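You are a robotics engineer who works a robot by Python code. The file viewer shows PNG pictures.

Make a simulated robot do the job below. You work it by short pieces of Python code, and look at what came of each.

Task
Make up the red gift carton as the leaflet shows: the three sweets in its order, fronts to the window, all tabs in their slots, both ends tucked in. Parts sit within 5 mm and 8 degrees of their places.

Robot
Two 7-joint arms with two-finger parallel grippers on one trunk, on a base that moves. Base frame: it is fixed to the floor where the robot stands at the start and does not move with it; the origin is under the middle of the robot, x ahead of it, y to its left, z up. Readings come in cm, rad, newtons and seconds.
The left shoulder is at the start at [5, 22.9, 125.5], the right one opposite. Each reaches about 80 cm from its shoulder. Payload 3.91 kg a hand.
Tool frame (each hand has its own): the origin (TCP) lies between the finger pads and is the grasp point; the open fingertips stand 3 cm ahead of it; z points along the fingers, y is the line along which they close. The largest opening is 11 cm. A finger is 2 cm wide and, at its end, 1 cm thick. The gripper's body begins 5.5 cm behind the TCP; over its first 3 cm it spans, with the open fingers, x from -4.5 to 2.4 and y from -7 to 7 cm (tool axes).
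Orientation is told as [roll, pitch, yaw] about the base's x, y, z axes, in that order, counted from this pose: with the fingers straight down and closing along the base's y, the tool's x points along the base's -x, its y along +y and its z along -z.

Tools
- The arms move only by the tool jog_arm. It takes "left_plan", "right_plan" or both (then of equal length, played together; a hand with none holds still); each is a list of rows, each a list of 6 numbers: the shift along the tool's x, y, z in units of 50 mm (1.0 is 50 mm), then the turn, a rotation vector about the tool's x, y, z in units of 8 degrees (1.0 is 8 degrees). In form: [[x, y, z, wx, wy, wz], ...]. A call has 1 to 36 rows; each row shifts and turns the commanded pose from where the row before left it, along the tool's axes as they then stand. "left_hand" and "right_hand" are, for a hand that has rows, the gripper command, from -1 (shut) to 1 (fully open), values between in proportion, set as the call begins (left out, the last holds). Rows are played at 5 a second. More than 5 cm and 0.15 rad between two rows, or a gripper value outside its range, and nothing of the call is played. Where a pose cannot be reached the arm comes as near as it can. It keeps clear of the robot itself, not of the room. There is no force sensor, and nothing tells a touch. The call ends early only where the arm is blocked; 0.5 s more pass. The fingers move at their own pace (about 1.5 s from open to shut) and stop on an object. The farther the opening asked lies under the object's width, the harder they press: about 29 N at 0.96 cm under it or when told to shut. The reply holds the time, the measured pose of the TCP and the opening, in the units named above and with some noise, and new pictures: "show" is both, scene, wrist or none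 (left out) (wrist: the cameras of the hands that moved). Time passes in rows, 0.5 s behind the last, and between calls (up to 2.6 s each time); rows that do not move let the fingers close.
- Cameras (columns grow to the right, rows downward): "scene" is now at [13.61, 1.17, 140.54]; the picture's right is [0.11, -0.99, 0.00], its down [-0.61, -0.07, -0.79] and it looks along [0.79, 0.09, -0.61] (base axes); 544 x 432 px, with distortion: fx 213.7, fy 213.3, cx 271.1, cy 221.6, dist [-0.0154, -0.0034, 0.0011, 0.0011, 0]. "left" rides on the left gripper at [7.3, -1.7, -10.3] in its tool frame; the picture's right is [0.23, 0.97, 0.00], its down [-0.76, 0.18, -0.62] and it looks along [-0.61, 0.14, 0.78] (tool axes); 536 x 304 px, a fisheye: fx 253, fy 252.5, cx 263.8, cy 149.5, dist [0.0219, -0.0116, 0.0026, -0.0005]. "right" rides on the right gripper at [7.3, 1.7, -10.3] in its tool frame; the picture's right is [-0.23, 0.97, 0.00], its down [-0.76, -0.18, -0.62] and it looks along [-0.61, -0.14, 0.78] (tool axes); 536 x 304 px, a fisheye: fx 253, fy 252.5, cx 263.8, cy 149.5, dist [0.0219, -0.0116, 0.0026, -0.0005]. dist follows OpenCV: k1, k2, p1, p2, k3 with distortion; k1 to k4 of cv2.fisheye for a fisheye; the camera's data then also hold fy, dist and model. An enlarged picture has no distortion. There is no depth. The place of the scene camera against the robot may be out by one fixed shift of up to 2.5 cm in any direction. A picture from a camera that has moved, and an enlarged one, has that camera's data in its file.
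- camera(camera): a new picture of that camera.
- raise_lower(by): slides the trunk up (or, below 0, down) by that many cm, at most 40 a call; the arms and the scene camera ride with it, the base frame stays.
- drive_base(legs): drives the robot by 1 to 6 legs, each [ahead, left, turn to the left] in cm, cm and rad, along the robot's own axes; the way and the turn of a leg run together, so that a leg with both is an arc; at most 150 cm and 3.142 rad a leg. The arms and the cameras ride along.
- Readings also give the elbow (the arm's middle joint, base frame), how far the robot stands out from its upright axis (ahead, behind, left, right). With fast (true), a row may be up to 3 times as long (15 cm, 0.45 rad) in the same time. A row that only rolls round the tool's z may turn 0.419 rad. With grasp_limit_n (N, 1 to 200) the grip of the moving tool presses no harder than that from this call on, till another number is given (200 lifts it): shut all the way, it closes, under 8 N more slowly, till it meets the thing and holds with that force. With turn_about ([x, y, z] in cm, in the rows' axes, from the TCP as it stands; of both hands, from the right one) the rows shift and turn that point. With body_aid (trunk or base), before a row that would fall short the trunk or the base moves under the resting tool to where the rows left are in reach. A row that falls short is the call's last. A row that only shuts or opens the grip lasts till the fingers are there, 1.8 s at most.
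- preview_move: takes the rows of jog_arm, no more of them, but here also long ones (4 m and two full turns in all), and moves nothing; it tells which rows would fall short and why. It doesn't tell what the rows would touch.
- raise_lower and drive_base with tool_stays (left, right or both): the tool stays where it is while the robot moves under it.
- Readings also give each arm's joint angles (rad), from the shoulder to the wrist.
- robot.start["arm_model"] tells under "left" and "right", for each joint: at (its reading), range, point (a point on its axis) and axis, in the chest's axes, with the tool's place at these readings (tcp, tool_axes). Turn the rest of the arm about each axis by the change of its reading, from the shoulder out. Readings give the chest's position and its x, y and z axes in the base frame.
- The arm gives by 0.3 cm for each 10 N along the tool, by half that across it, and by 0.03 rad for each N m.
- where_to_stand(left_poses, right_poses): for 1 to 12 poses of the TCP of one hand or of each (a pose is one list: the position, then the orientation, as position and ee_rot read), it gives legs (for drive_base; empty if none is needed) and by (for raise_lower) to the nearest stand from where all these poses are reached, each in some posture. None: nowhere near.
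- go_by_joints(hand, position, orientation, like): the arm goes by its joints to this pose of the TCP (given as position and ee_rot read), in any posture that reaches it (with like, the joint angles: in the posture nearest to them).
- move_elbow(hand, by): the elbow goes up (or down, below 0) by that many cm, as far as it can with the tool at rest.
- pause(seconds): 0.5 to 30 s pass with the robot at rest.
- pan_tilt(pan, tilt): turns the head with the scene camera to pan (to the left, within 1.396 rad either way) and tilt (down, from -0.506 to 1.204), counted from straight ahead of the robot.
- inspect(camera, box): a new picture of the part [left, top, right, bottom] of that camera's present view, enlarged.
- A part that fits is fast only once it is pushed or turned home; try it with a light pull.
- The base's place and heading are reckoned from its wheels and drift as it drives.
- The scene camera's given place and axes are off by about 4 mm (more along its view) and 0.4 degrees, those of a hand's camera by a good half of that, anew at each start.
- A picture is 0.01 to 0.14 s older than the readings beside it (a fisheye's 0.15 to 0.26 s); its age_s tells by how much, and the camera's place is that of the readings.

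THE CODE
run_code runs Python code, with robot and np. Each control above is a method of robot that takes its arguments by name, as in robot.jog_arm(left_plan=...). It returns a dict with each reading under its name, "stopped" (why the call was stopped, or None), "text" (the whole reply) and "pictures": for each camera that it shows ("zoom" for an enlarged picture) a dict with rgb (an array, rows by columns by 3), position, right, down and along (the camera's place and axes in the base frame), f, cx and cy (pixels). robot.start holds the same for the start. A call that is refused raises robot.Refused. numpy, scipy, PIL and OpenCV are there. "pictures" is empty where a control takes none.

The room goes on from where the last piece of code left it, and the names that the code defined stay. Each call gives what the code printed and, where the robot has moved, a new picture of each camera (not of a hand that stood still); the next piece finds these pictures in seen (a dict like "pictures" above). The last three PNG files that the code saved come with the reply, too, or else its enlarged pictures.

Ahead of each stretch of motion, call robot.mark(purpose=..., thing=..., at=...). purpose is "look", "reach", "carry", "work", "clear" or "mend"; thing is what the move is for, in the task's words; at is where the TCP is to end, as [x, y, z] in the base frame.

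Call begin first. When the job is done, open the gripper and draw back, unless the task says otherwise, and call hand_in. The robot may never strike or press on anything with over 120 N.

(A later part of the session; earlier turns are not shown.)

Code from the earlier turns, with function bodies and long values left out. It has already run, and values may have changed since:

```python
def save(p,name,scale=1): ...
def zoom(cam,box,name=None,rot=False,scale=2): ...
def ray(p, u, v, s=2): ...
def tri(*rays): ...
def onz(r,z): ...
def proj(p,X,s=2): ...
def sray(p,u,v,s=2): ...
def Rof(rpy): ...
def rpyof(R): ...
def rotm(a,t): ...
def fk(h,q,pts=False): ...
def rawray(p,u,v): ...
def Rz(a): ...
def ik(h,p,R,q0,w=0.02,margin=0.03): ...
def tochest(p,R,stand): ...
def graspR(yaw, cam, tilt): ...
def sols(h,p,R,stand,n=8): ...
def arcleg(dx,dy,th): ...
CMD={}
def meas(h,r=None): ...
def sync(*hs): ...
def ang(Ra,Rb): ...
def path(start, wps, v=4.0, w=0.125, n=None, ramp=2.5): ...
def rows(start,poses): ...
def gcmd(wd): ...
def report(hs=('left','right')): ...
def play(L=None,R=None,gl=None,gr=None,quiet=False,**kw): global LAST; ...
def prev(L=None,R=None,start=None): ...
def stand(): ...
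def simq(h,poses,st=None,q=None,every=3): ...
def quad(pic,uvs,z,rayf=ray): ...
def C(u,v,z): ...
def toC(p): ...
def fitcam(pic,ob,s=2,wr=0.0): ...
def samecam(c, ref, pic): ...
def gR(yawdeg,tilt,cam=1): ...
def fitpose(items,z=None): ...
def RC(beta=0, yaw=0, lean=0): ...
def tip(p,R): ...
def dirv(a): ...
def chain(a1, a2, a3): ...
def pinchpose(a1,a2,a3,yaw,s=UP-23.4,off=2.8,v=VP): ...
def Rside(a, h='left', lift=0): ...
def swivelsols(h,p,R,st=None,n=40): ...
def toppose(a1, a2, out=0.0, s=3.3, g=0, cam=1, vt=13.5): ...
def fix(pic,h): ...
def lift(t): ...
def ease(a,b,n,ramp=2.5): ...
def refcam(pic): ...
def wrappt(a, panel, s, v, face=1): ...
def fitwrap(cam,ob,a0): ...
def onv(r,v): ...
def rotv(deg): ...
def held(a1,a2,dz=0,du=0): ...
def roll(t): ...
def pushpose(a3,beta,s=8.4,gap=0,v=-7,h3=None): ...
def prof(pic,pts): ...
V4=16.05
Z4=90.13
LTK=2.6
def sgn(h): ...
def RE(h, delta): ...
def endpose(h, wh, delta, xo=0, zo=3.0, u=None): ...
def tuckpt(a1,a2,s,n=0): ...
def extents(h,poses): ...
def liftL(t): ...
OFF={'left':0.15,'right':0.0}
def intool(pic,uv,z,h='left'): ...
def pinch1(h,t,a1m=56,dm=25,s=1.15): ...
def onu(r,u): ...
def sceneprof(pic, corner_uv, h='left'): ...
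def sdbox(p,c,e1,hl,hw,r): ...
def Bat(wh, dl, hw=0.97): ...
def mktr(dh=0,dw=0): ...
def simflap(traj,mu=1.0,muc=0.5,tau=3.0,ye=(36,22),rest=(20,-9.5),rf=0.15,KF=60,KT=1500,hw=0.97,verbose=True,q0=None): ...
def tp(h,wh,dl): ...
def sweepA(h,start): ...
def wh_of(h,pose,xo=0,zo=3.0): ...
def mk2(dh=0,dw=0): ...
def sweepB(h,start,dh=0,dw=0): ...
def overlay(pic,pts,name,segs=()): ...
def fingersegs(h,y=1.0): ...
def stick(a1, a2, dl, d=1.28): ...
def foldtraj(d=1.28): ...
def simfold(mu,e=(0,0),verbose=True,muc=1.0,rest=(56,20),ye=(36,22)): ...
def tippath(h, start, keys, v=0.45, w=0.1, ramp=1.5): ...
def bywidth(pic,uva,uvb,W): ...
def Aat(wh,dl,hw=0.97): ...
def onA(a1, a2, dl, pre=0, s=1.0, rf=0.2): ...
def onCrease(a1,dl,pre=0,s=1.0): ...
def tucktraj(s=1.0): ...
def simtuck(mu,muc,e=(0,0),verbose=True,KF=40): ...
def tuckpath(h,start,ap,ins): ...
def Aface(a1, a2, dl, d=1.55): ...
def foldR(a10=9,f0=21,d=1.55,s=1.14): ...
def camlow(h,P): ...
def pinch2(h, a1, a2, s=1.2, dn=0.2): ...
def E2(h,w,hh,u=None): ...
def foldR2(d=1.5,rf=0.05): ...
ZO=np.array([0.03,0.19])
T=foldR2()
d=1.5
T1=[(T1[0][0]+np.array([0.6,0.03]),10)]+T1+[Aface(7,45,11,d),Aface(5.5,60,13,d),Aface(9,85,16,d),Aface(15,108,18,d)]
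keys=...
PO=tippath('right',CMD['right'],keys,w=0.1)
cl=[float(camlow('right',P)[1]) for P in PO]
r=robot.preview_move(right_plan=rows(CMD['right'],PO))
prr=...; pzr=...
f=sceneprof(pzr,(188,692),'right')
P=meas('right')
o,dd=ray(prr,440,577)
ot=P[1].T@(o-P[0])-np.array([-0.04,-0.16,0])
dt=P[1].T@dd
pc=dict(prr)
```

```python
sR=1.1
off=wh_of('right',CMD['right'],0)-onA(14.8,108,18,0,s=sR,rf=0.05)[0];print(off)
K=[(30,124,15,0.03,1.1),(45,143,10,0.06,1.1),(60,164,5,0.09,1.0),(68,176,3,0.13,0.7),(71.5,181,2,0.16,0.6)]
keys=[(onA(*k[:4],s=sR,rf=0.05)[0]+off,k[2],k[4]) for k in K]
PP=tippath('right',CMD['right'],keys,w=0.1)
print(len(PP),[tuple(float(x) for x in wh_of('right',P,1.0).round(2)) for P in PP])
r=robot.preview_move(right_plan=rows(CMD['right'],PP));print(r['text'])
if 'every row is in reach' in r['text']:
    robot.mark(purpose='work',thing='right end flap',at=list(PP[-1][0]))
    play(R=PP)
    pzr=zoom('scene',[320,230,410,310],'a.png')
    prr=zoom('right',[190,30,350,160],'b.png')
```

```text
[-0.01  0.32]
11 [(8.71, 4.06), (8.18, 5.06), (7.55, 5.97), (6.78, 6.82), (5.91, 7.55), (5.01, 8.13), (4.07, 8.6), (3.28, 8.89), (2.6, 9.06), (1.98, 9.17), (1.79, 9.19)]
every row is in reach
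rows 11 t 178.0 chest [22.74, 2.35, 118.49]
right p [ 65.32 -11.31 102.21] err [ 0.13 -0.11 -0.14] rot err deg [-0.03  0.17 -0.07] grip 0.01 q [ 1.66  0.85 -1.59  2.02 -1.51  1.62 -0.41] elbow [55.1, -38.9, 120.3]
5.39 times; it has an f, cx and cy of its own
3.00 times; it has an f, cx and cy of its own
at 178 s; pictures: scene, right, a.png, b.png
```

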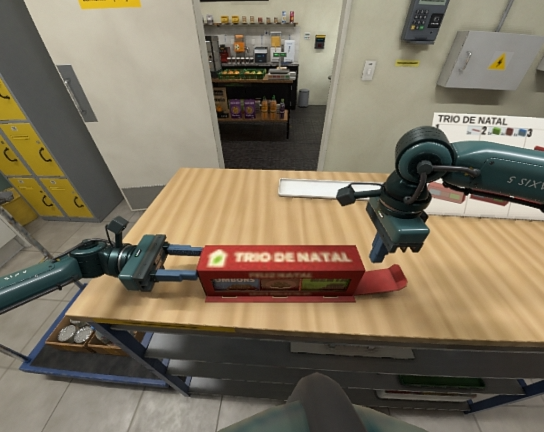

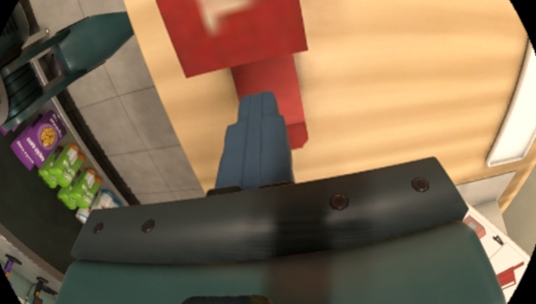

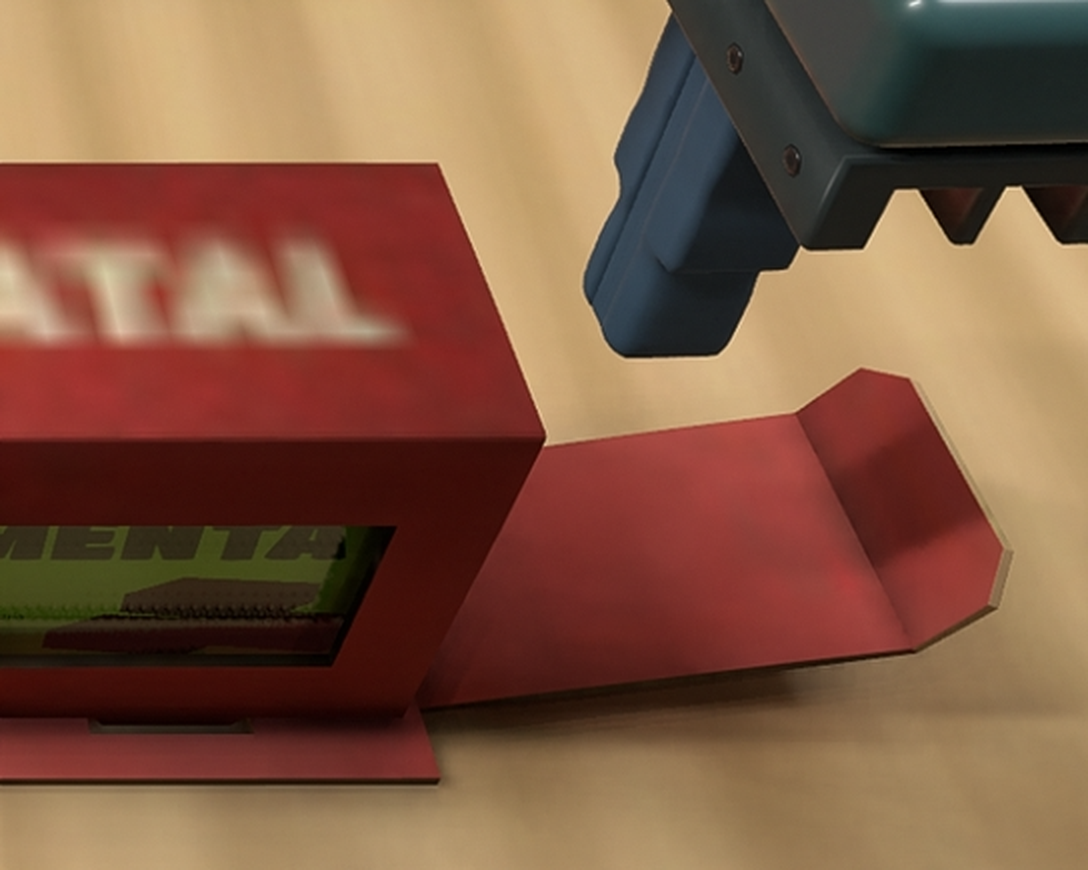

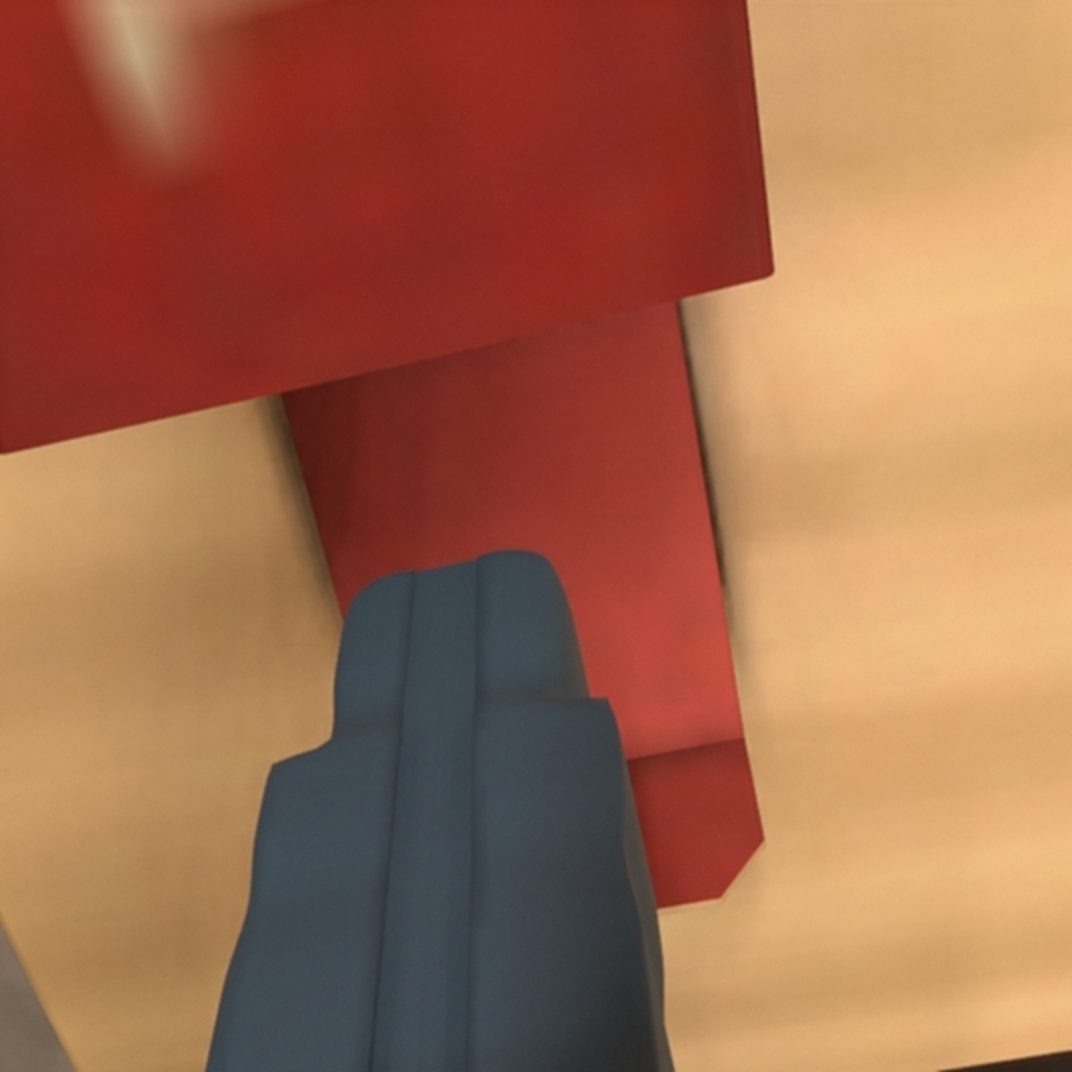

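```python
f=sceneprof(pzr,(440,778),'right')
for nm,uv,u in [('crease outer',(916,654),1.5),('crease inner',(911,648),1.5),('chamfer start inner',(990,603),1.5),('chamfer start outer',(999,608),1.5),('tip front outer',(1013,552),2.25),('tip front inner',(1004,548),2.25),('crease back inner',(796,412),7.0),('finger B front',(724,353),3.25),('finger A front',(612,353),3.25)]:
    print(nm,f(uv,u).round(2))
print('corner',onz(ray(refcam(pzr),440,778),0))
P=meas('right');print('arm A',wh_of('right',P,1.0).round(2),'B',wh_of('right',P,-1.0).round(2),'cmd A',wh_of('right',CMD['right'],1.0).round(2))
tr=list(T1)+[(wh_of('right',P,0)-np.array([0,0.2]),dl) for P,dl in zip(PP,np.interp(np.arange(len(PP)),[0,10],[17.5,2]))]
for mu in (0.9,0.5,0.3):
    print(mu);o=simflap3(tr,mu=mu,muc=0.1,tau=3.0,ye=(40,40),rest=(10.5,18),rf=0.05,KF=60,verbose=5)
```

```text
crease outer [9.3  2.04]
crease inner [9.11 2.26]
chamfer start inner [10.    3.84]
chamfer start outer [10.24  3.67]
tip front outer [10.57  4.4 ]
tip front inner [10.33  4.54]
crease back inner [9.13 2.4 ]
finger B front [3.74 9.26]
finger A front [1.7  9.28]
corner [ -0.11 -16.14   0.  ]
arm A [1.91 9.05] B [3.91 9.12] cmd A [1.79 9.19]
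0.9
5 a [ 15. 108.] tip [8.29 4.92] rest [10. 46.] F 2.4 ['t2F', 'A2']
6 a [ 16. 108.] tip [8.23 5.1 ] rest [10. 46.] F 1.2 ['t2F', 'A2']
7 a [ 23. 114.] tip [7.61 6.04] rest [10. 46.] F 2.8 ['A2']
8 a [ 30. 121.] tip [6.85 6.86] rest [10. 46.] F 2.9 ['A2']
9 a [ 36. 129.] tip [5.94 7.59] rest [10. 46.] F 2.9 ['A2']
10 a [ 43. 138.] tip [4.94 8.16] rest [11. 47.] F 3.0 ['A2']
11 a [ 49. 147.] tip [3.92 8.55] rest [15. 49.] F 3.0 ['A2']
12 a [ 56. 156.] tip [2.91 8.84] rest [20. 50.] F 3.0 ['A2']
13 a [ 61. 164.] tip [2.07 8.95] rest [23. 51.] F 3.0 ['A2']
14 a [ 65. 170.] tip [1.37 8.99] rest [26. 52.] F 3.0 ['A2']
15 a [ 69. 176.] tip [0.74 8.96] rest [29. 54.] F 3.1 ['A2']
16 a [ 70. 178.] tip [0.55 8.97] rest [30. 54.] F 3.1 ['A2']
0.5
5 a [ 14. 107.] tip [8.34 4.77] rest [10. 47.] F 2.4 ['t2F', 'A2']
6 a [ 15. 108.] tip [8.3  4.87] rest [10. 47.] F 1.2 ['t2F', 'A2']
7 a [ 19. 113.] tip [7.85 5.48] rest [10. 47.] F 2.3 ['A2']
8 a [ 23. 119.] tip [7.36 5.99] rest [10. 48.] F 2.2 ['A2']
9 a [26. 85.] tip [8.66 6.73] rest [10. 49.] F 3.1 []
10 a [18. 68.] tip [9.94 5.24] rest [10. 49.] F 0 []
11 a [14. 63.] tip [10.31  4.52] rest [10. 49.] F 0 []
12 a [12. 61.] tip [10.46  4.21] rest [10. 49.] F 0 []
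13 a [11. 60.] tip [10.54  4.  ] rest [10. 49.] F 0 []
14 a [11. 60.] tip [10.56  3.97] rest [10. 49.] F 0 []
15 a [11. 59.] tip [10.56  3.96] rest [10. 49.] F 0 []
16 a [11. 59.] tip [10.56  3.95] rest [10. 49.] F 0 []
0.3
5 a [  9. 105.] tip [8.61 3.94] rest [10. 48.] F 2.4 ['t2F', 'A2']
6 a [  9. 106.] tip [8.57 4.01] rest [10. 48.] F 1.4 ['t2F', 'A2']
7 a [14. 64.] tip [10.27  4.61] rest [10. 49.] F 2.1 []
8 a [12. 61.] tip [10.46  4.23] rest [10. 49.] F 0 []
9 a [11. 60.] tip [10.53  4.06] rest [10. 49.] F 0 []
10 a [11. 59.] tip [10.56  3.99] rest [10. 49.] F 0 []
11 a [11. 59.] tip [10.57  3.96] rest [10. 49.] F 0 []
12 a [11. 59.] tip [10.58  3.95] rest [10. 49.] F 0 []
13 a [11. 59.] tip [10.58  3.94] rest [10. 49.] F 0 []
14 a [11. 59.] tip [10.58  3.94] rest [10. 49.] F 0 []
15 a [11. 59.] tip [10.58  3.94] rest [10. 49.] F 0 []
16 a [11. 59.] tip [10.58  3.94] rest [10. 49.] F 0 []
at 178 s; pictures: none, as the robot has not moved
```

```python
ZO=np.array([-0.05,0.19])
pc=dict(prr);pc['position']=np.array(prr['position'])-meas('right')[1]@np.array([-0.04,-0.16,0])
print('top edge',toC(onz(ray(pc,773,273),100.05)),toC(onz(ray(pc,10,453),100.05)),'finger',intool(pc,(445,566),2.95,'right'))
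def onF(a1,dl,r=9.0): return Aat(r*dirv(a1)+0.13*dirv(a1-90),dl)
ap,ins,ro=tucktraj()
KS=[(*Aat((7.5,8.2),-14),3.0),(*Aat((11.6,5.8),-32),3.0),(*Aat((11.9,2.7),-41),2.0),(*Aat((10.8,1.7),-42),1.3),(*Aat((9.3,1.65),-42),1.0),(*onF(17,-42),1.0)]
KS+=[(*onF(a,-42),1.7) for a in (32,48,63,77)]+[(*onF(87,-42),1.0)]
KS2=[(*onF(80,-40,9.15),0.9),(*onF(73,-38,9.45),0.8),(*onA(68,123,-36,0,s=1.1),0.5)]
PQ=tippath('right',CMD['right'],[(c+ZO,dl,v) for c,dl,v in KS],w=0.11)
PQ2=tippath('right',PQ[-1],[(c+ZO,dl,v) for c,dl,v in KS2],w=0.11)
print(len(PQ),len(PQ2));print([tuple(float(x) for x in wh_of('right',P,1.0).round(2)) for P in PQ+PQ2]);print([tuple(float(x) for x in wh_of('right',P,-1.0).round(2)) for P in PQ[:13]])
print('left keys A',[tuple(float(x) for x in (c+np.array([-np.cos(np.radians(dl)),-np.sin(np.radians(dl))])).round(2)) for c,dl in ins])
print(robot.preview_move(right_plan=rows(CMD['right'],PQ+PQ2))['text'])
extents('right',PQ[::3])
```

```text
top edge [  7.39 -15.57 100.05] [  1.13 -15.57 100.05] finger [ 1.25 -0.17]
20 6
[(2.6, 9.15), (4.88, 8.92), (6.86, 8.54), (8.6, 8.04), (10.28, 7.32), (11.38, 6.36), (11.69, 4.77), (11.83, 2.91), (10.95, 1.96), (9.93, 1.87), (9.08, 1.91), (8.52, 2.81), (7.89, 4.33), (7.04, 5.74), (5.92, 6.92), (4.61, 7.9), (3.09, 8.63), (1.73, 9.02), (0.76, 9.18), (0.53, 9.19), (0.79, 9.19), (1.56, 9.2), (2.37, 9.2), (2.84, 9.22), (2.95, 9.62), (2.95, 9.81)]
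[(4.6, 9.15), (6.87, 8.71), (8.82, 8.12), (10.5, 7.42), (12.1, 6.5), (13.11, 5.35), (13.31, 3.6), (13.34, 1.6), (12.44, 0.63), (11.41, 0.53), (10.57, 0.57), (10.0, 1.48), (9.38, 3.0)]
left keys A [(6.56, 7.51), (4.82, 8.75), (3.03, 9.53), (2.51, 9.49), (2.28, 9.17), (1.98, 8.85), (1.33, 8.91), (0.55, 9.1), (-0.08, 9.21)]
every row is in reach
[  4.3 -19.8 102.3] min z 99.3 min|v| below 101 19.8
[  4.2 -26.6 100.7] min z 97.9 min|v| below 101 25.7
[  4.2 -30.4  96.8] min z 94.3 min|v| below 101 28.6
[  4.2 -28.8  93.6] min z 91.3 min|v| below 101 26.8
[  4.2 -26.8  96. ] min z 93.8 min|v| below 101 24.8
[  4.3 -23.5  99.6] min z 97.4 min|v| below 101 21.5
[  4.3 -19.7 100.9] min z 98.6 min|v| below 101 17.7
at 178 s; pictures: scene
```

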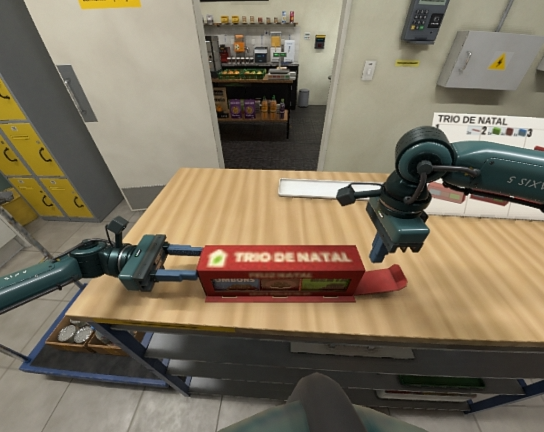

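```python
robot.mark(purpose='mend',thing='right end flap',at=list(PQ2[-1][0]))
play(R=PQ+[PQ[-1]]+PQ2)
pzr=zoom('scene',[325,225,415,310],'a.png')
prr=zoom('right',[190,30,350,160],'b.png')
```

```text
rows 27 t 183.8 chest [22.88, 2.3, 118.68]
right p [ 65.74 -14.15 101.54] err [ 0.18 -0.13 -0.24] rot err deg [-0.13 -0.02  0.11] grip 0.01 q [ 1.45  1.23 -1.48  1.98 -1.13  1.16 -0.95] elbow [46.3, -46.78, 117.36]
5.07 times; it has an f, cx and cy of its own
3.00 times; it has an f, cx and cy of its own
at 184 s; pictures: scene, right, a.png, b.png
```

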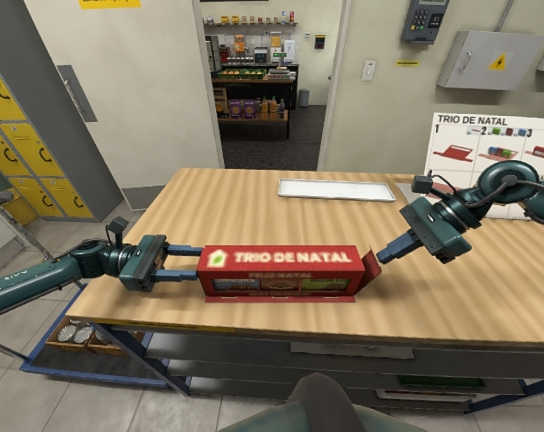

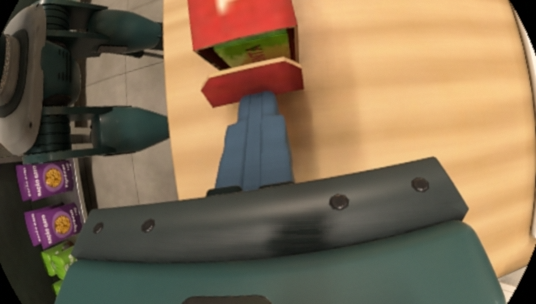

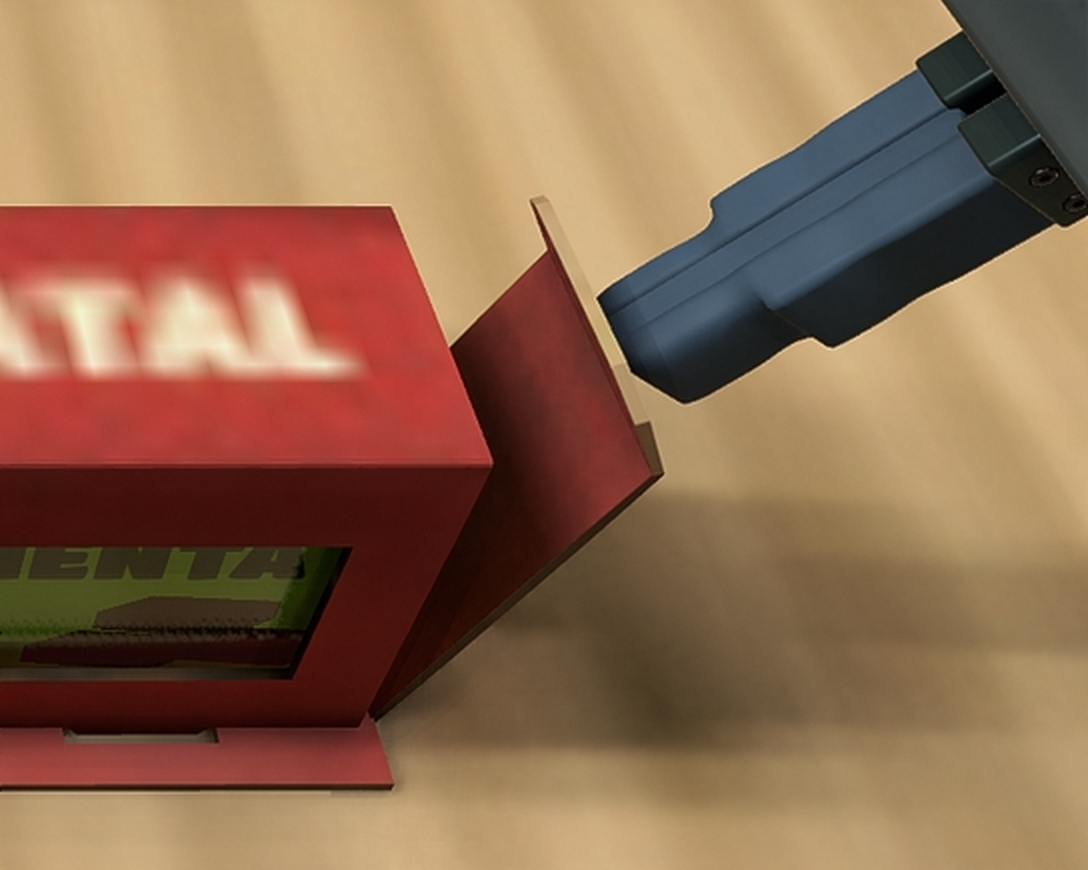

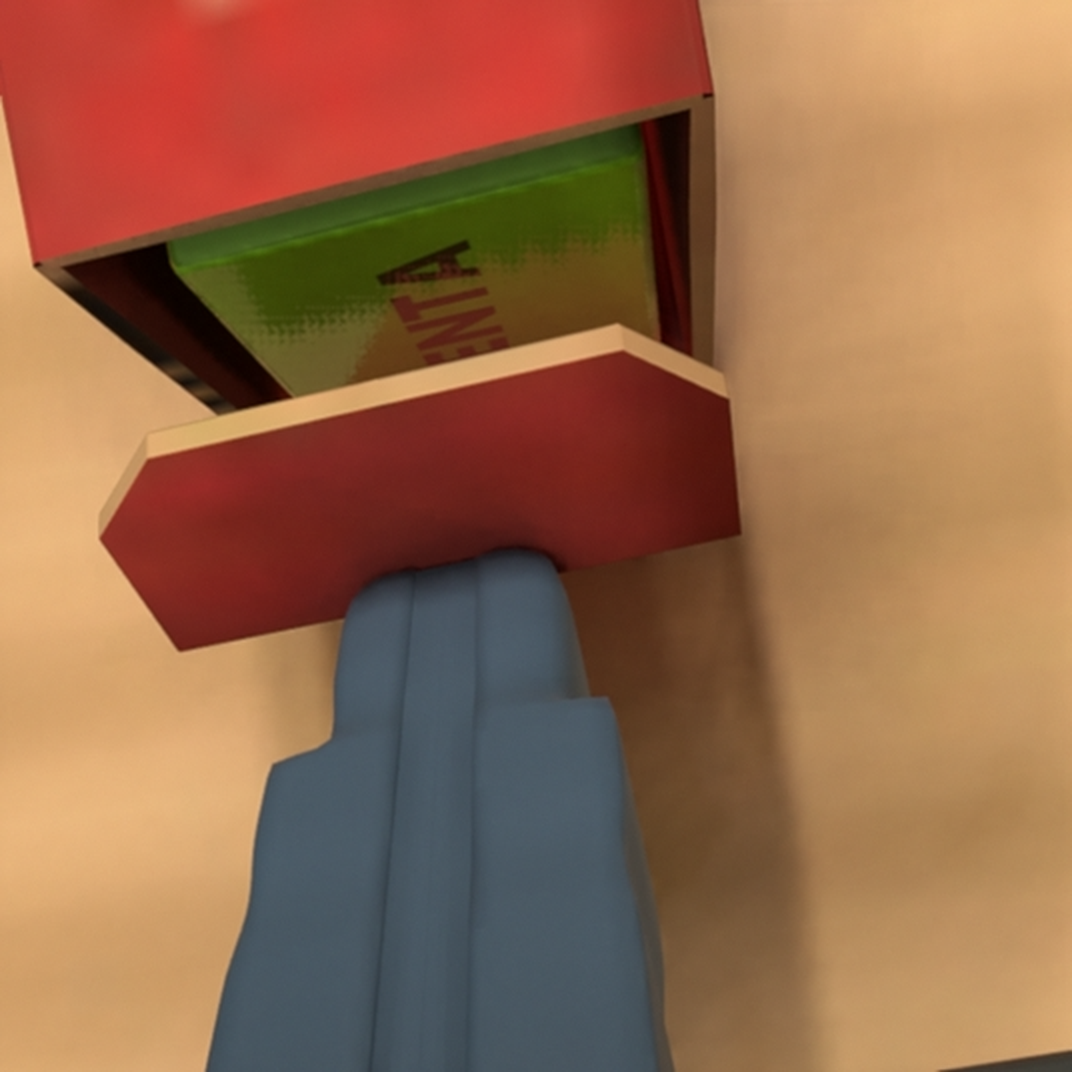

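```python
f=sceneprof(pzr,(394,785),'right')
for nm,uv,u in [('crease outer',(664,474),1.5),('crease inner',(651,473),1.5),('chamfer start outer',(651,422),1.5),('chamfer start inner',(636,427),1.5),('tip front outer',(629,364),2.25),('tip front inner',(614,369),2.25),('crease back inner',(548,250),7.0),('finger B front',(686,403),3.35),('top back',(391,207),7.25)]:
    print(nm,f(uv,u).round(2))
print('corner',onz(ray(refcam(pzr),394,785),0))
P=meas('right');print('arm A',wh_of('right',P,1.0).round(2),'B',wh_of('right',P,-1.0).round(2),'cmd A',wh_of('right',CMD['right'],1.0).round(2))
pc=dict(prr);pc['position']=np.array(prr['position'])-P[1]@np.array([0.2,-0.17,0])
def whc(c): return np.array([-c[1]-V4-OFF['right'],c[2]-Z4])
cr=bywidth(pc,(741,533),(180,651),5.48);ch=bywidth(pc,(729,398),(100,537),5.48);tpp=bywidth(pc,(623,350),(147,459),3.98);to=bywidth(pc,(714,94),(33,264),6.15)
for nm,x in (('crease',cr),('chamfer',ch),('tip',tpp),('top',to)): print(nm,whc((x[0]+x[1])/2).round(2),'u',((x[0]+x[1])/2)[0].round(2))
# where the fingertip's silhouette meets the tongue's plane, as a fraction between crease and chamfer line
a,b=whc((cr[0]+cr[1])/2),whc((tpp[0]+tpp[1])/2);o,dd=ray(pc,445,564);o2=whc(toC(o));d2=whc(toC(o+dd))-o2
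t=np.linalg.solve(np.c_[(b-a)/np.linalg.norm(b-a),-d2],o2-a);print('s',t[0],'tongue len',np.linalg.norm(b-a),'a2',np.degrees(np.arctan2(*(b-a)[::-1])))
```

```text
crease outer [3.23 8.88]
crease inner [2.98 8.91]
chamfer start outer [ 2.45 10.48]
chamfer start inner [ 2.22 10.33]
tip front outer [ 2.09 11.21]
tip front inner [ 1.86 11.07]
crease back inner [3.01 8.94]
finger B front [4.5 8.6]
top back [-0.44  9.99]
corner [ -0.11 -16.13   0.  ]
arm A [3.11 9.56] B [4.73 8.39] cmd A [2.95 9.81]
crease [3.33 9.47] u 4.5
chamfer [ 2.51 11.07] u 4.5
tip [ 2.11 11.62] u 4.47
top [-0.13 10.55] u 4.52
s 0.43495930294581436 tongue len 2.470554585625972 a2 119.68609194715236
at 184 s; pictures: none, as the robot has not moved
```

```python
ZO=np.array([-0.03,0.2])
ks=[ins[3],ins[4],onA(71.5,180,2,0.22)]
PR=tippath('right',CMD['right'],[(c+ZO,dl,0.45) for c,dl in ks],w=0.1)
print(len(PR),[tuple(float(x) for x in wh_of('right',P,1.0).round(2)) for P in PR])
r=robot.preview_move(right_plan=rows(CMD['right'],PR));print(r['text'])
if 'every row is in reach' in r['text']:
    robot.mark(purpose='work',thing='tongue of the right end flap',at=list(PR[-1][0]))
    play(R=PR)
    pzr=zoom('scene',[325,225,415,310],'a.png')
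    prr=zoom('right',[190,30,350,160],'b.png')
```

```text
8 [(2.84, 9.8), (2.55, 9.73), (2.42, 9.64), (2.34, 9.52), (2.27, 9.4), (2.14, 9.25), (1.94, 9.09), (1.86, 9.03)]
every row is in reach
rows 8 t 185.6 chest [22.69, 2.3, 118.41]
right p [ 65.29 -11.32 102.31] err [ 0.09 -0.05  0.12] rot err deg [ 0.05 -0.45 -0.22] grip 0.01 q [ 1.71  0.85 -1.64  2.02 -1.49  1.59 -0.41] elbow [54.83, -38.95, 121.37]
5.07 times; it has an f, cx and cy of its own
3.00 times; it has an f, cx and cy of its own
at 187 s; pictures: scene, right, a.png, b.png
```

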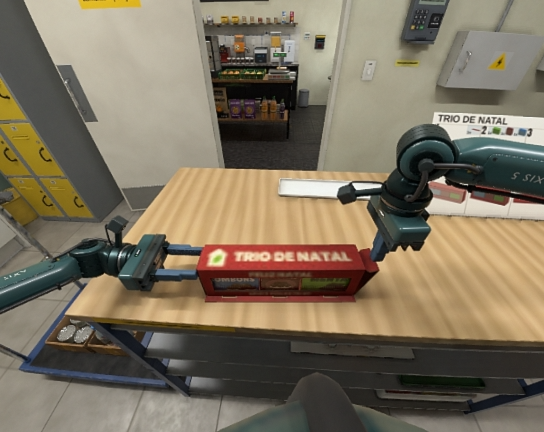

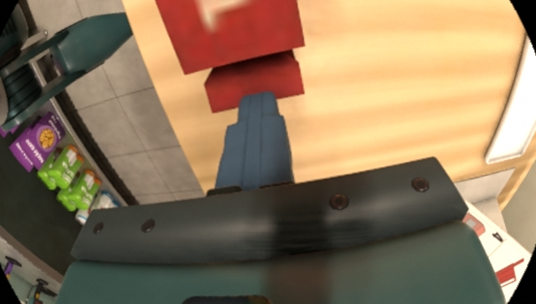

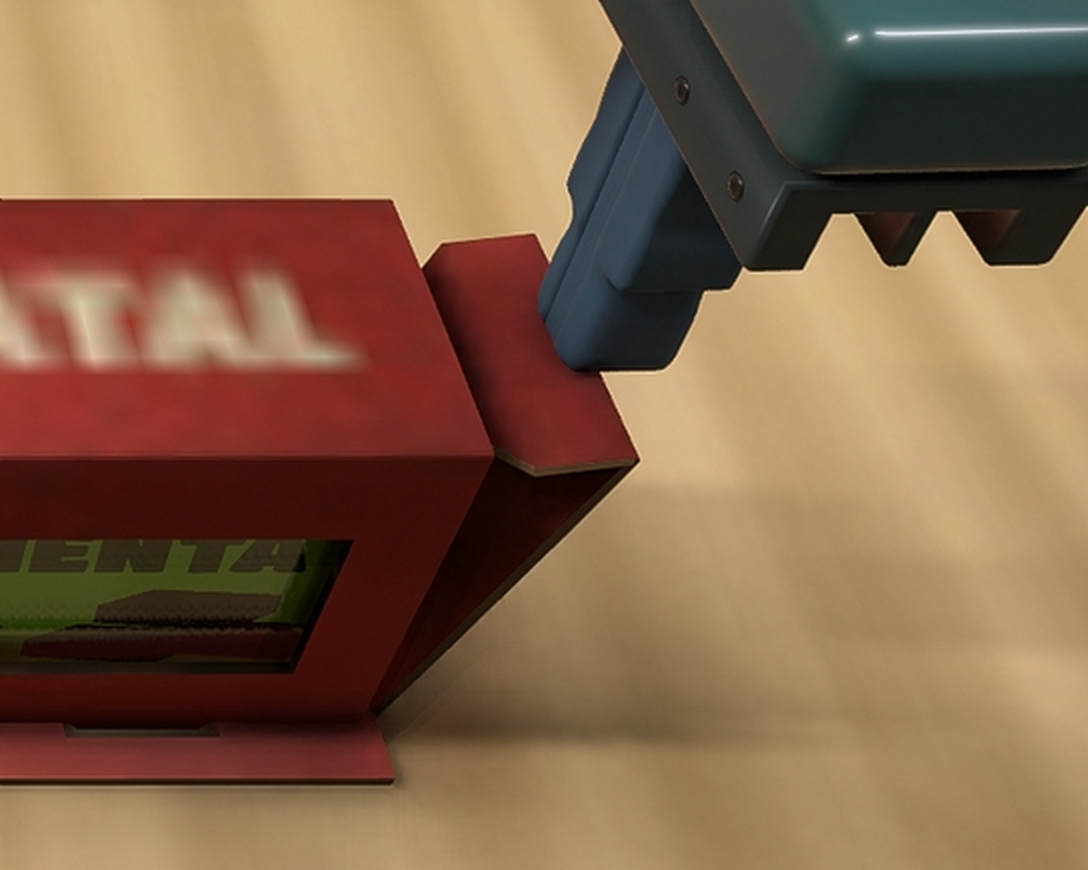

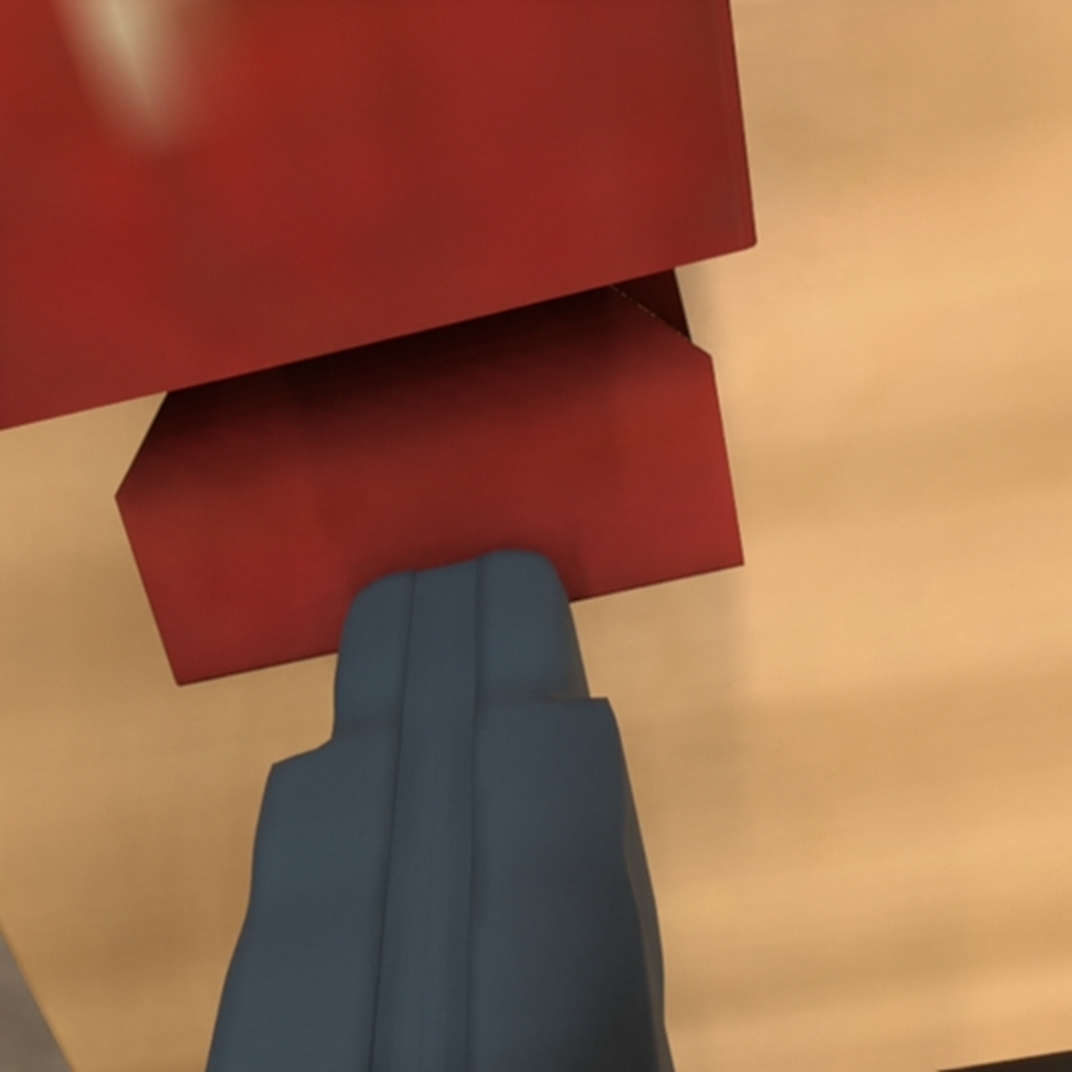

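```python
f=sceneprof(pzr,(395,779),'right')
for nm,uv,u in [('crease outer',(639,461),1.5),('crease upper',(635,458),1.5),('chamfer start upper',(534,469),1.5),('chamfer start lower',(537,476),1.5),('crease back upper',(535,234),7.0),('chamfer back upper',(442,244),7.0),('finger B front',(672,369),3.3),('finger A front',(568,369),3.3),('top back',(392,201),7.25),('top front',(494,456),1.1)]:
    print(nm,f(uv,u).round(2))
print('corner',onz(ray(refcam(pzr),395,779),0))
P=meas('right');print('arm A',wh_of('right',P,1.0).round(2),'B',wh_of('right',P,-1.0).round(2),'cmd A',wh_of('right',CMD['right'],1.0).round(2))
pc=dict(prr);pc['position']=np.array(prr['position'])-P[1]@np.array([0.0,-0.17,0])
print('crease in tool',intool(pc,(462,624),3.0,'right'),'finger',intool(pc,(445,564),2.95,'right'))
cr=bywidth(pc,(744,564),(178,685),5.48);ch=bywidth(pc,(711,355),(116,496),5.48)
for nm,x in (('crease',cr),('chamfer',ch)): print(nm,whc((x[0]+x[1])/2).round(2),'u',((x[0]+x[1])/2)[0].round(2))
print('top edge',whc(toC(onz(ray(pc,756,244),100.05))))
```

```text
crease outer [2.68 9.06]
crease upper [2.57 9.15]
chamfer start upper [0.78 8.82]
chamfer start lower [0.91 8.6 ]
crease back upper [2.63 9.22]
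chamfer back upper [0.8  8.92]
finger B front [3.87 9.5 ]
finger A front [1.87 9.51]
top back [-0.43  9.96]
top front [-0.39  9.79]
corner [ -0.11 -16.11   0.  ]
arm A [1.92 9.15] B [3.92 9.22] cmd A [1.86 9.03]
crease in tool [0.51 0.1 ] finger [1.19 0.1 ]
crease [2.19 9.55] u 4.48
chamfer [0.41 9.08] u 4.48
top edge [-0.7   9.92]
at 187 s; pictures: none, as the robot has not moved
```

```python
sR=0.72;cn=wh_of('right',CMD['right'],0);off=cn-onA(73.8,182,2,0.3,s=sR,rf=0.05)[0];print(off)
keys=[(onA(a1,182,2,pre,s=sR,rf=0.05)[0]+off,2,0.45) for a1,pre in ((78,0.28),(82.5,0.26),(85.7,0.25))]
KR=[(86,-12,0.24),(86.1,-30,0.2),(86.9,-48,0.08),(89.5,-63,0),(91.3,-72,0)]
keys+=[(onCrease(*k,s=sR)[0]+off,k[1],0.3) for k in KR]
PS=tippath('right',CMD['right'],keys,w=0.1);print(len(PS),[tuple(float(x) for x in wh_of('right',P,0.97).round(2)) for P in PS]);print([tuple(float(x) for x in wh_of('right',P,-0.97).round(2)) for P in PS])
r=robot.preview_move(right_plan=rows(CMD['right'],PS));print(r['text'])
if 'every row is in reach' in r['text'] and abs(off[0])<0.2 and 0<off[1]<0.35:
    robot.mark(purpose='work',thing='right end flap',at=list(PS[-1][0]))
    play(R=PS);report(('left',))
    pzr=zoom('scene',[330,235,400,310],'a.png')
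    prr=zoom('right',[190,30,350,160],'b.png')
```

```text
[0.08 0.19]
19 [(1.75, 9.07), (1.33, 9.19), (0.91, 9.29), (0.47, 9.36), (0.04, 9.41), (0.01, 9.49), (0.01, 9.56), (0.01, 9.64), (0.03, 9.73), (0.06, 9.81), (0.09, 9.89), (0.11, 9.99), (0.12, 10.09), (0.12, 10.19), (0.07, 10.29), (-0.04, 10.37), (-0.15, 10.42), (-0.25, 10.46), (-0.29, 10.46)]
[(3.69, 9.14), (3.27, 9.26), (2.84, 9.35), (2.41, 9.43), (1.98, 9.48), (1.95, 9.38), (1.92, 9.26), (1.89, 9.16), (1.85, 9.06), (1.81, 8.97), (1.75, 8.88), (1.66, 8.82), (1.55, 8.79), (1.42, 8.75), (1.22, 8.73), (0.96, 8.71), (0.69, 8.67), (0.41, 8.63), (0.31, 8.62)]
every row is in reach
rows 19 t 191.4 chest [22.83, 2.34, 118.55]
right p [ 65.26 -11.45 100.34] err [ 0.02 -0.07 -0.26] rot err deg [-0.08 -0.1  -0.11] grip 0.01 q [ 1.05  1.25 -1.34  1.84 -0.46  0.95 -1.62] elbow [44.34, -47.17, 113.13]
left p [60.33 26.59 98.09] err [ 0.04  0.06 -0.13] rot err deg [ 0.15 -0.06 -0.04] grip 4.81 q [ 0.77  1.18 -1.19  1.71 -0.22  1.05 -1.91] elbow [31.31, 54.57, 109.23]
5.75 times; it has an f, cx and cy of its own
3.00 times; it has an f, cx and cy of its own
at 191 s; pictures: scene, right, a.png, b.png
```

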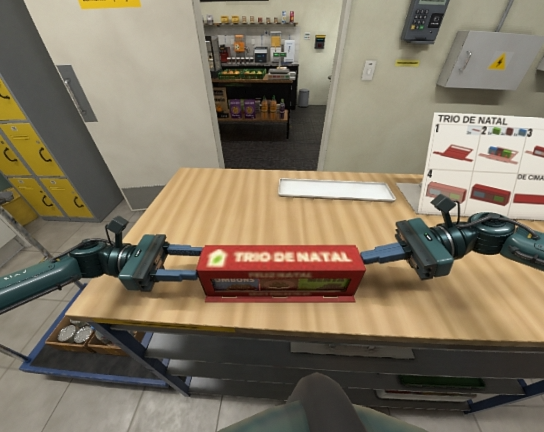

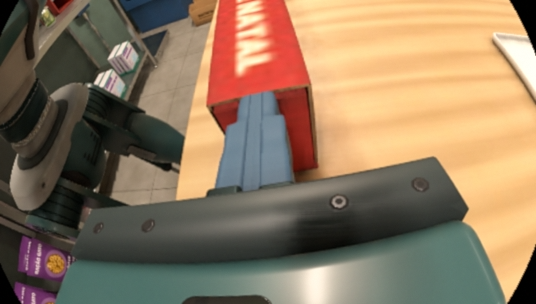

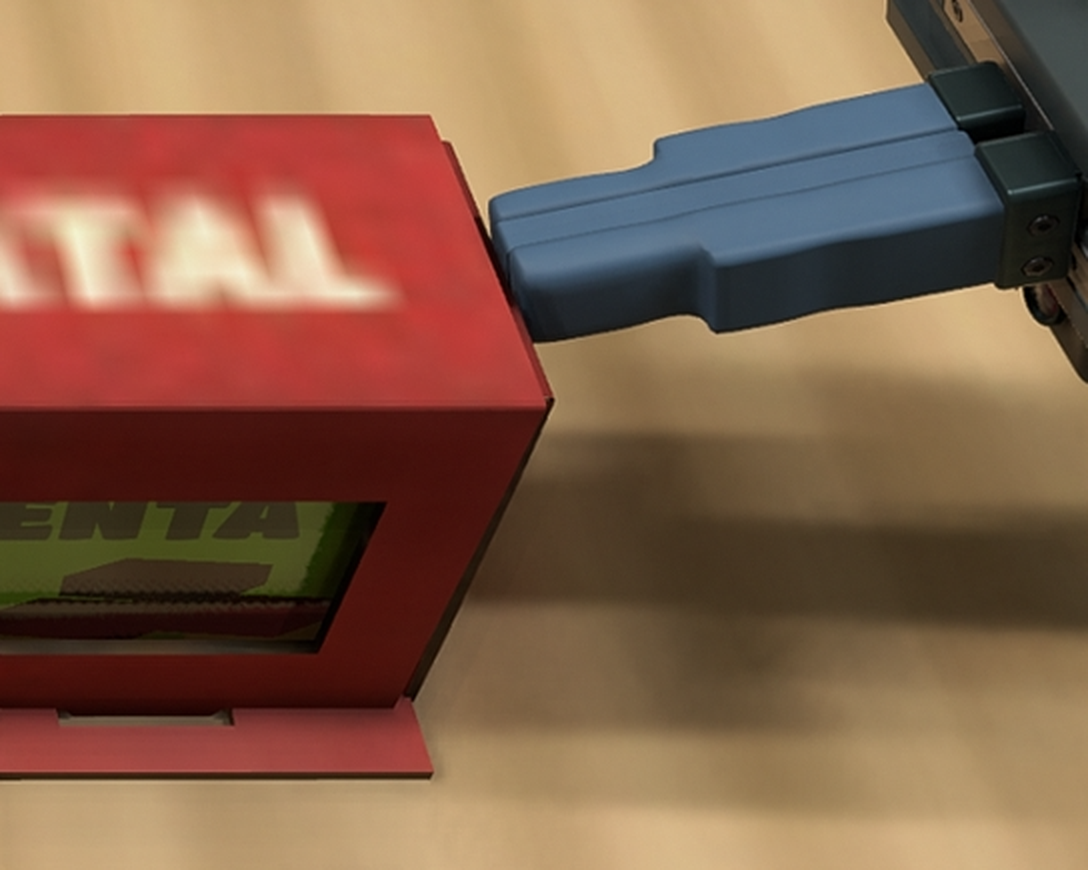

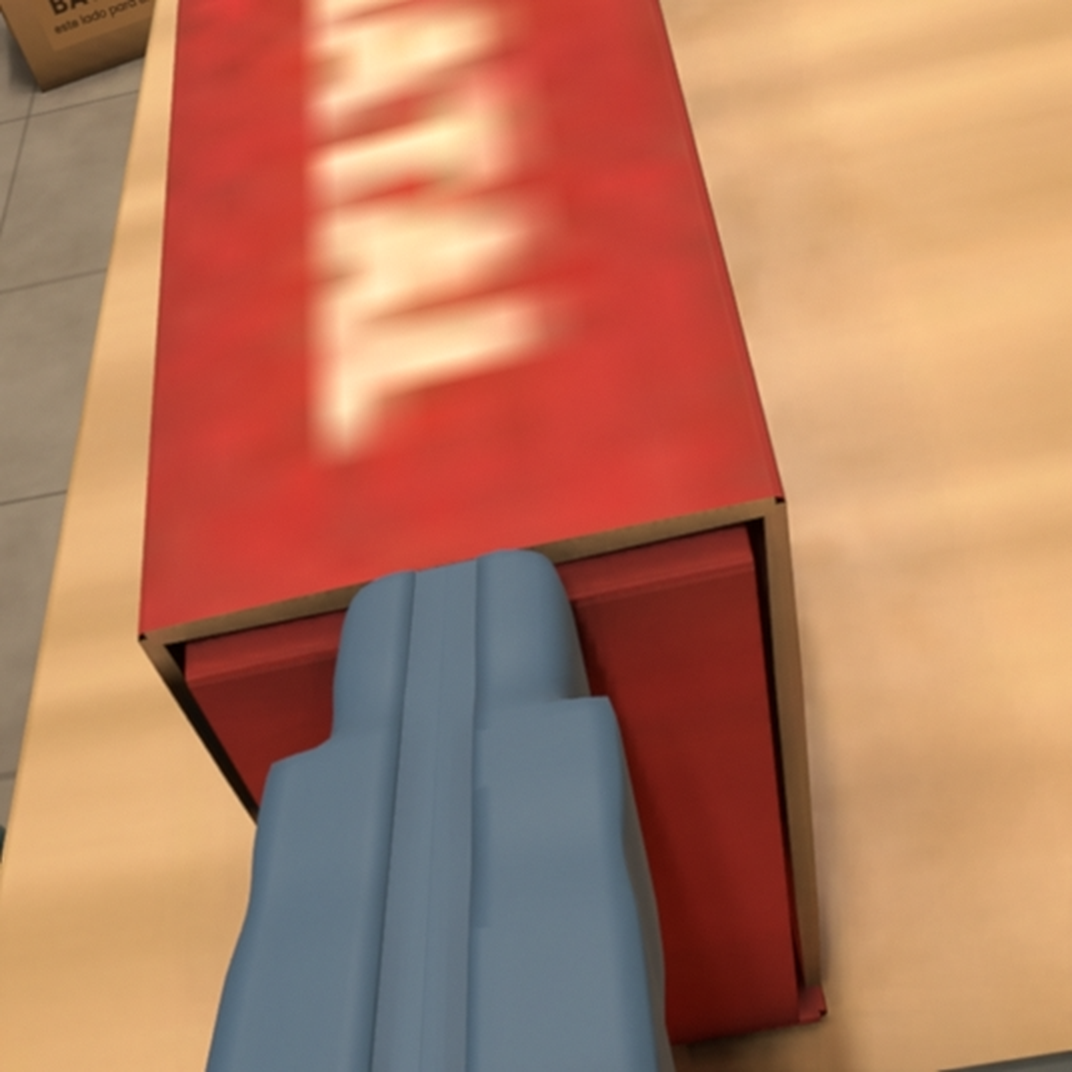

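```python
f=sceneprof(pzr,(433,772),'right')
for nm,uv,u in [('flap outer top',(554,401),1.5),('flap outer bottom',(416,698),1.5),('panel top',(545,409),1.1),('panel bottom',(393,707),1.2)]:
    print(nm,f(uv,u).round(2))
P=meas('right');A_,B_=wh_of('right',P,0.97),wh_of('right',P,-0.97);wf=np.interp(9.42,[B_[1],A_[1]],[B_[0],A_[0]]);print('arm A',A_,'B',B_,'face at crease',wf)
pc=dict(prr);pc['position']=np.array(prr['position'])-P[1]@np.array([0.1,-0.17,0])
x=bywidth(pc,(754,571),(189,689),5.48);print('flap centre u',((x[0]+x[1])/2).round(2),'tip u',toC(P[0]+P[1][:,2]*3).round(2),'cmd',toC(CMD['right'][0]).round(2))
cn=wh_of('right',CMD['right'],0)
PT=tippath('right',CMD['right'],[(cn+[1.0,0.05],-74,0.4)])
robot.mark(purpose='clear',thing='right end flap',at=list(PT[-1][0]))
play(R=PT)
pzr=zoom('scene',[330,235,400,310],'a.png')
prr=zoom('right',[190,30,350,160],'b.png')
```

```text
flap outer top [0.01 9.38]
flap outer bottom [0.15 0.09]
panel top [-0.37  9.72]
panel bottom [-0.43  0.3 ]
arm A [-0.21 10.2 ] B [0.39 8.36] face at crease 0.04125613767431335
flap centre u [  4.34 -16.49 100.06] tip u [  4.34 -16.24  99.41] cmd [  4.33 -19.02 100.6 ]
rows 4 t 192.6 chest [22.77, 2.28, 118.62]
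right p [ 65.29 -12.42 100.32] err [-0.08 -0.02 -0.23] rot err deg [ 0.14  0.02 -0.18] grip 0.01 q [ 1.05  1.26 -1.37  1.81 -0.39  0.98 -1.69] elbow [44.13, -47.36, 113.27]
5.75 times; it has an f, cx and cy of its own
3.00 times; it has an f, cx and cy of its own
at 193 s; pictures: scene, right, a.png, b.png
```

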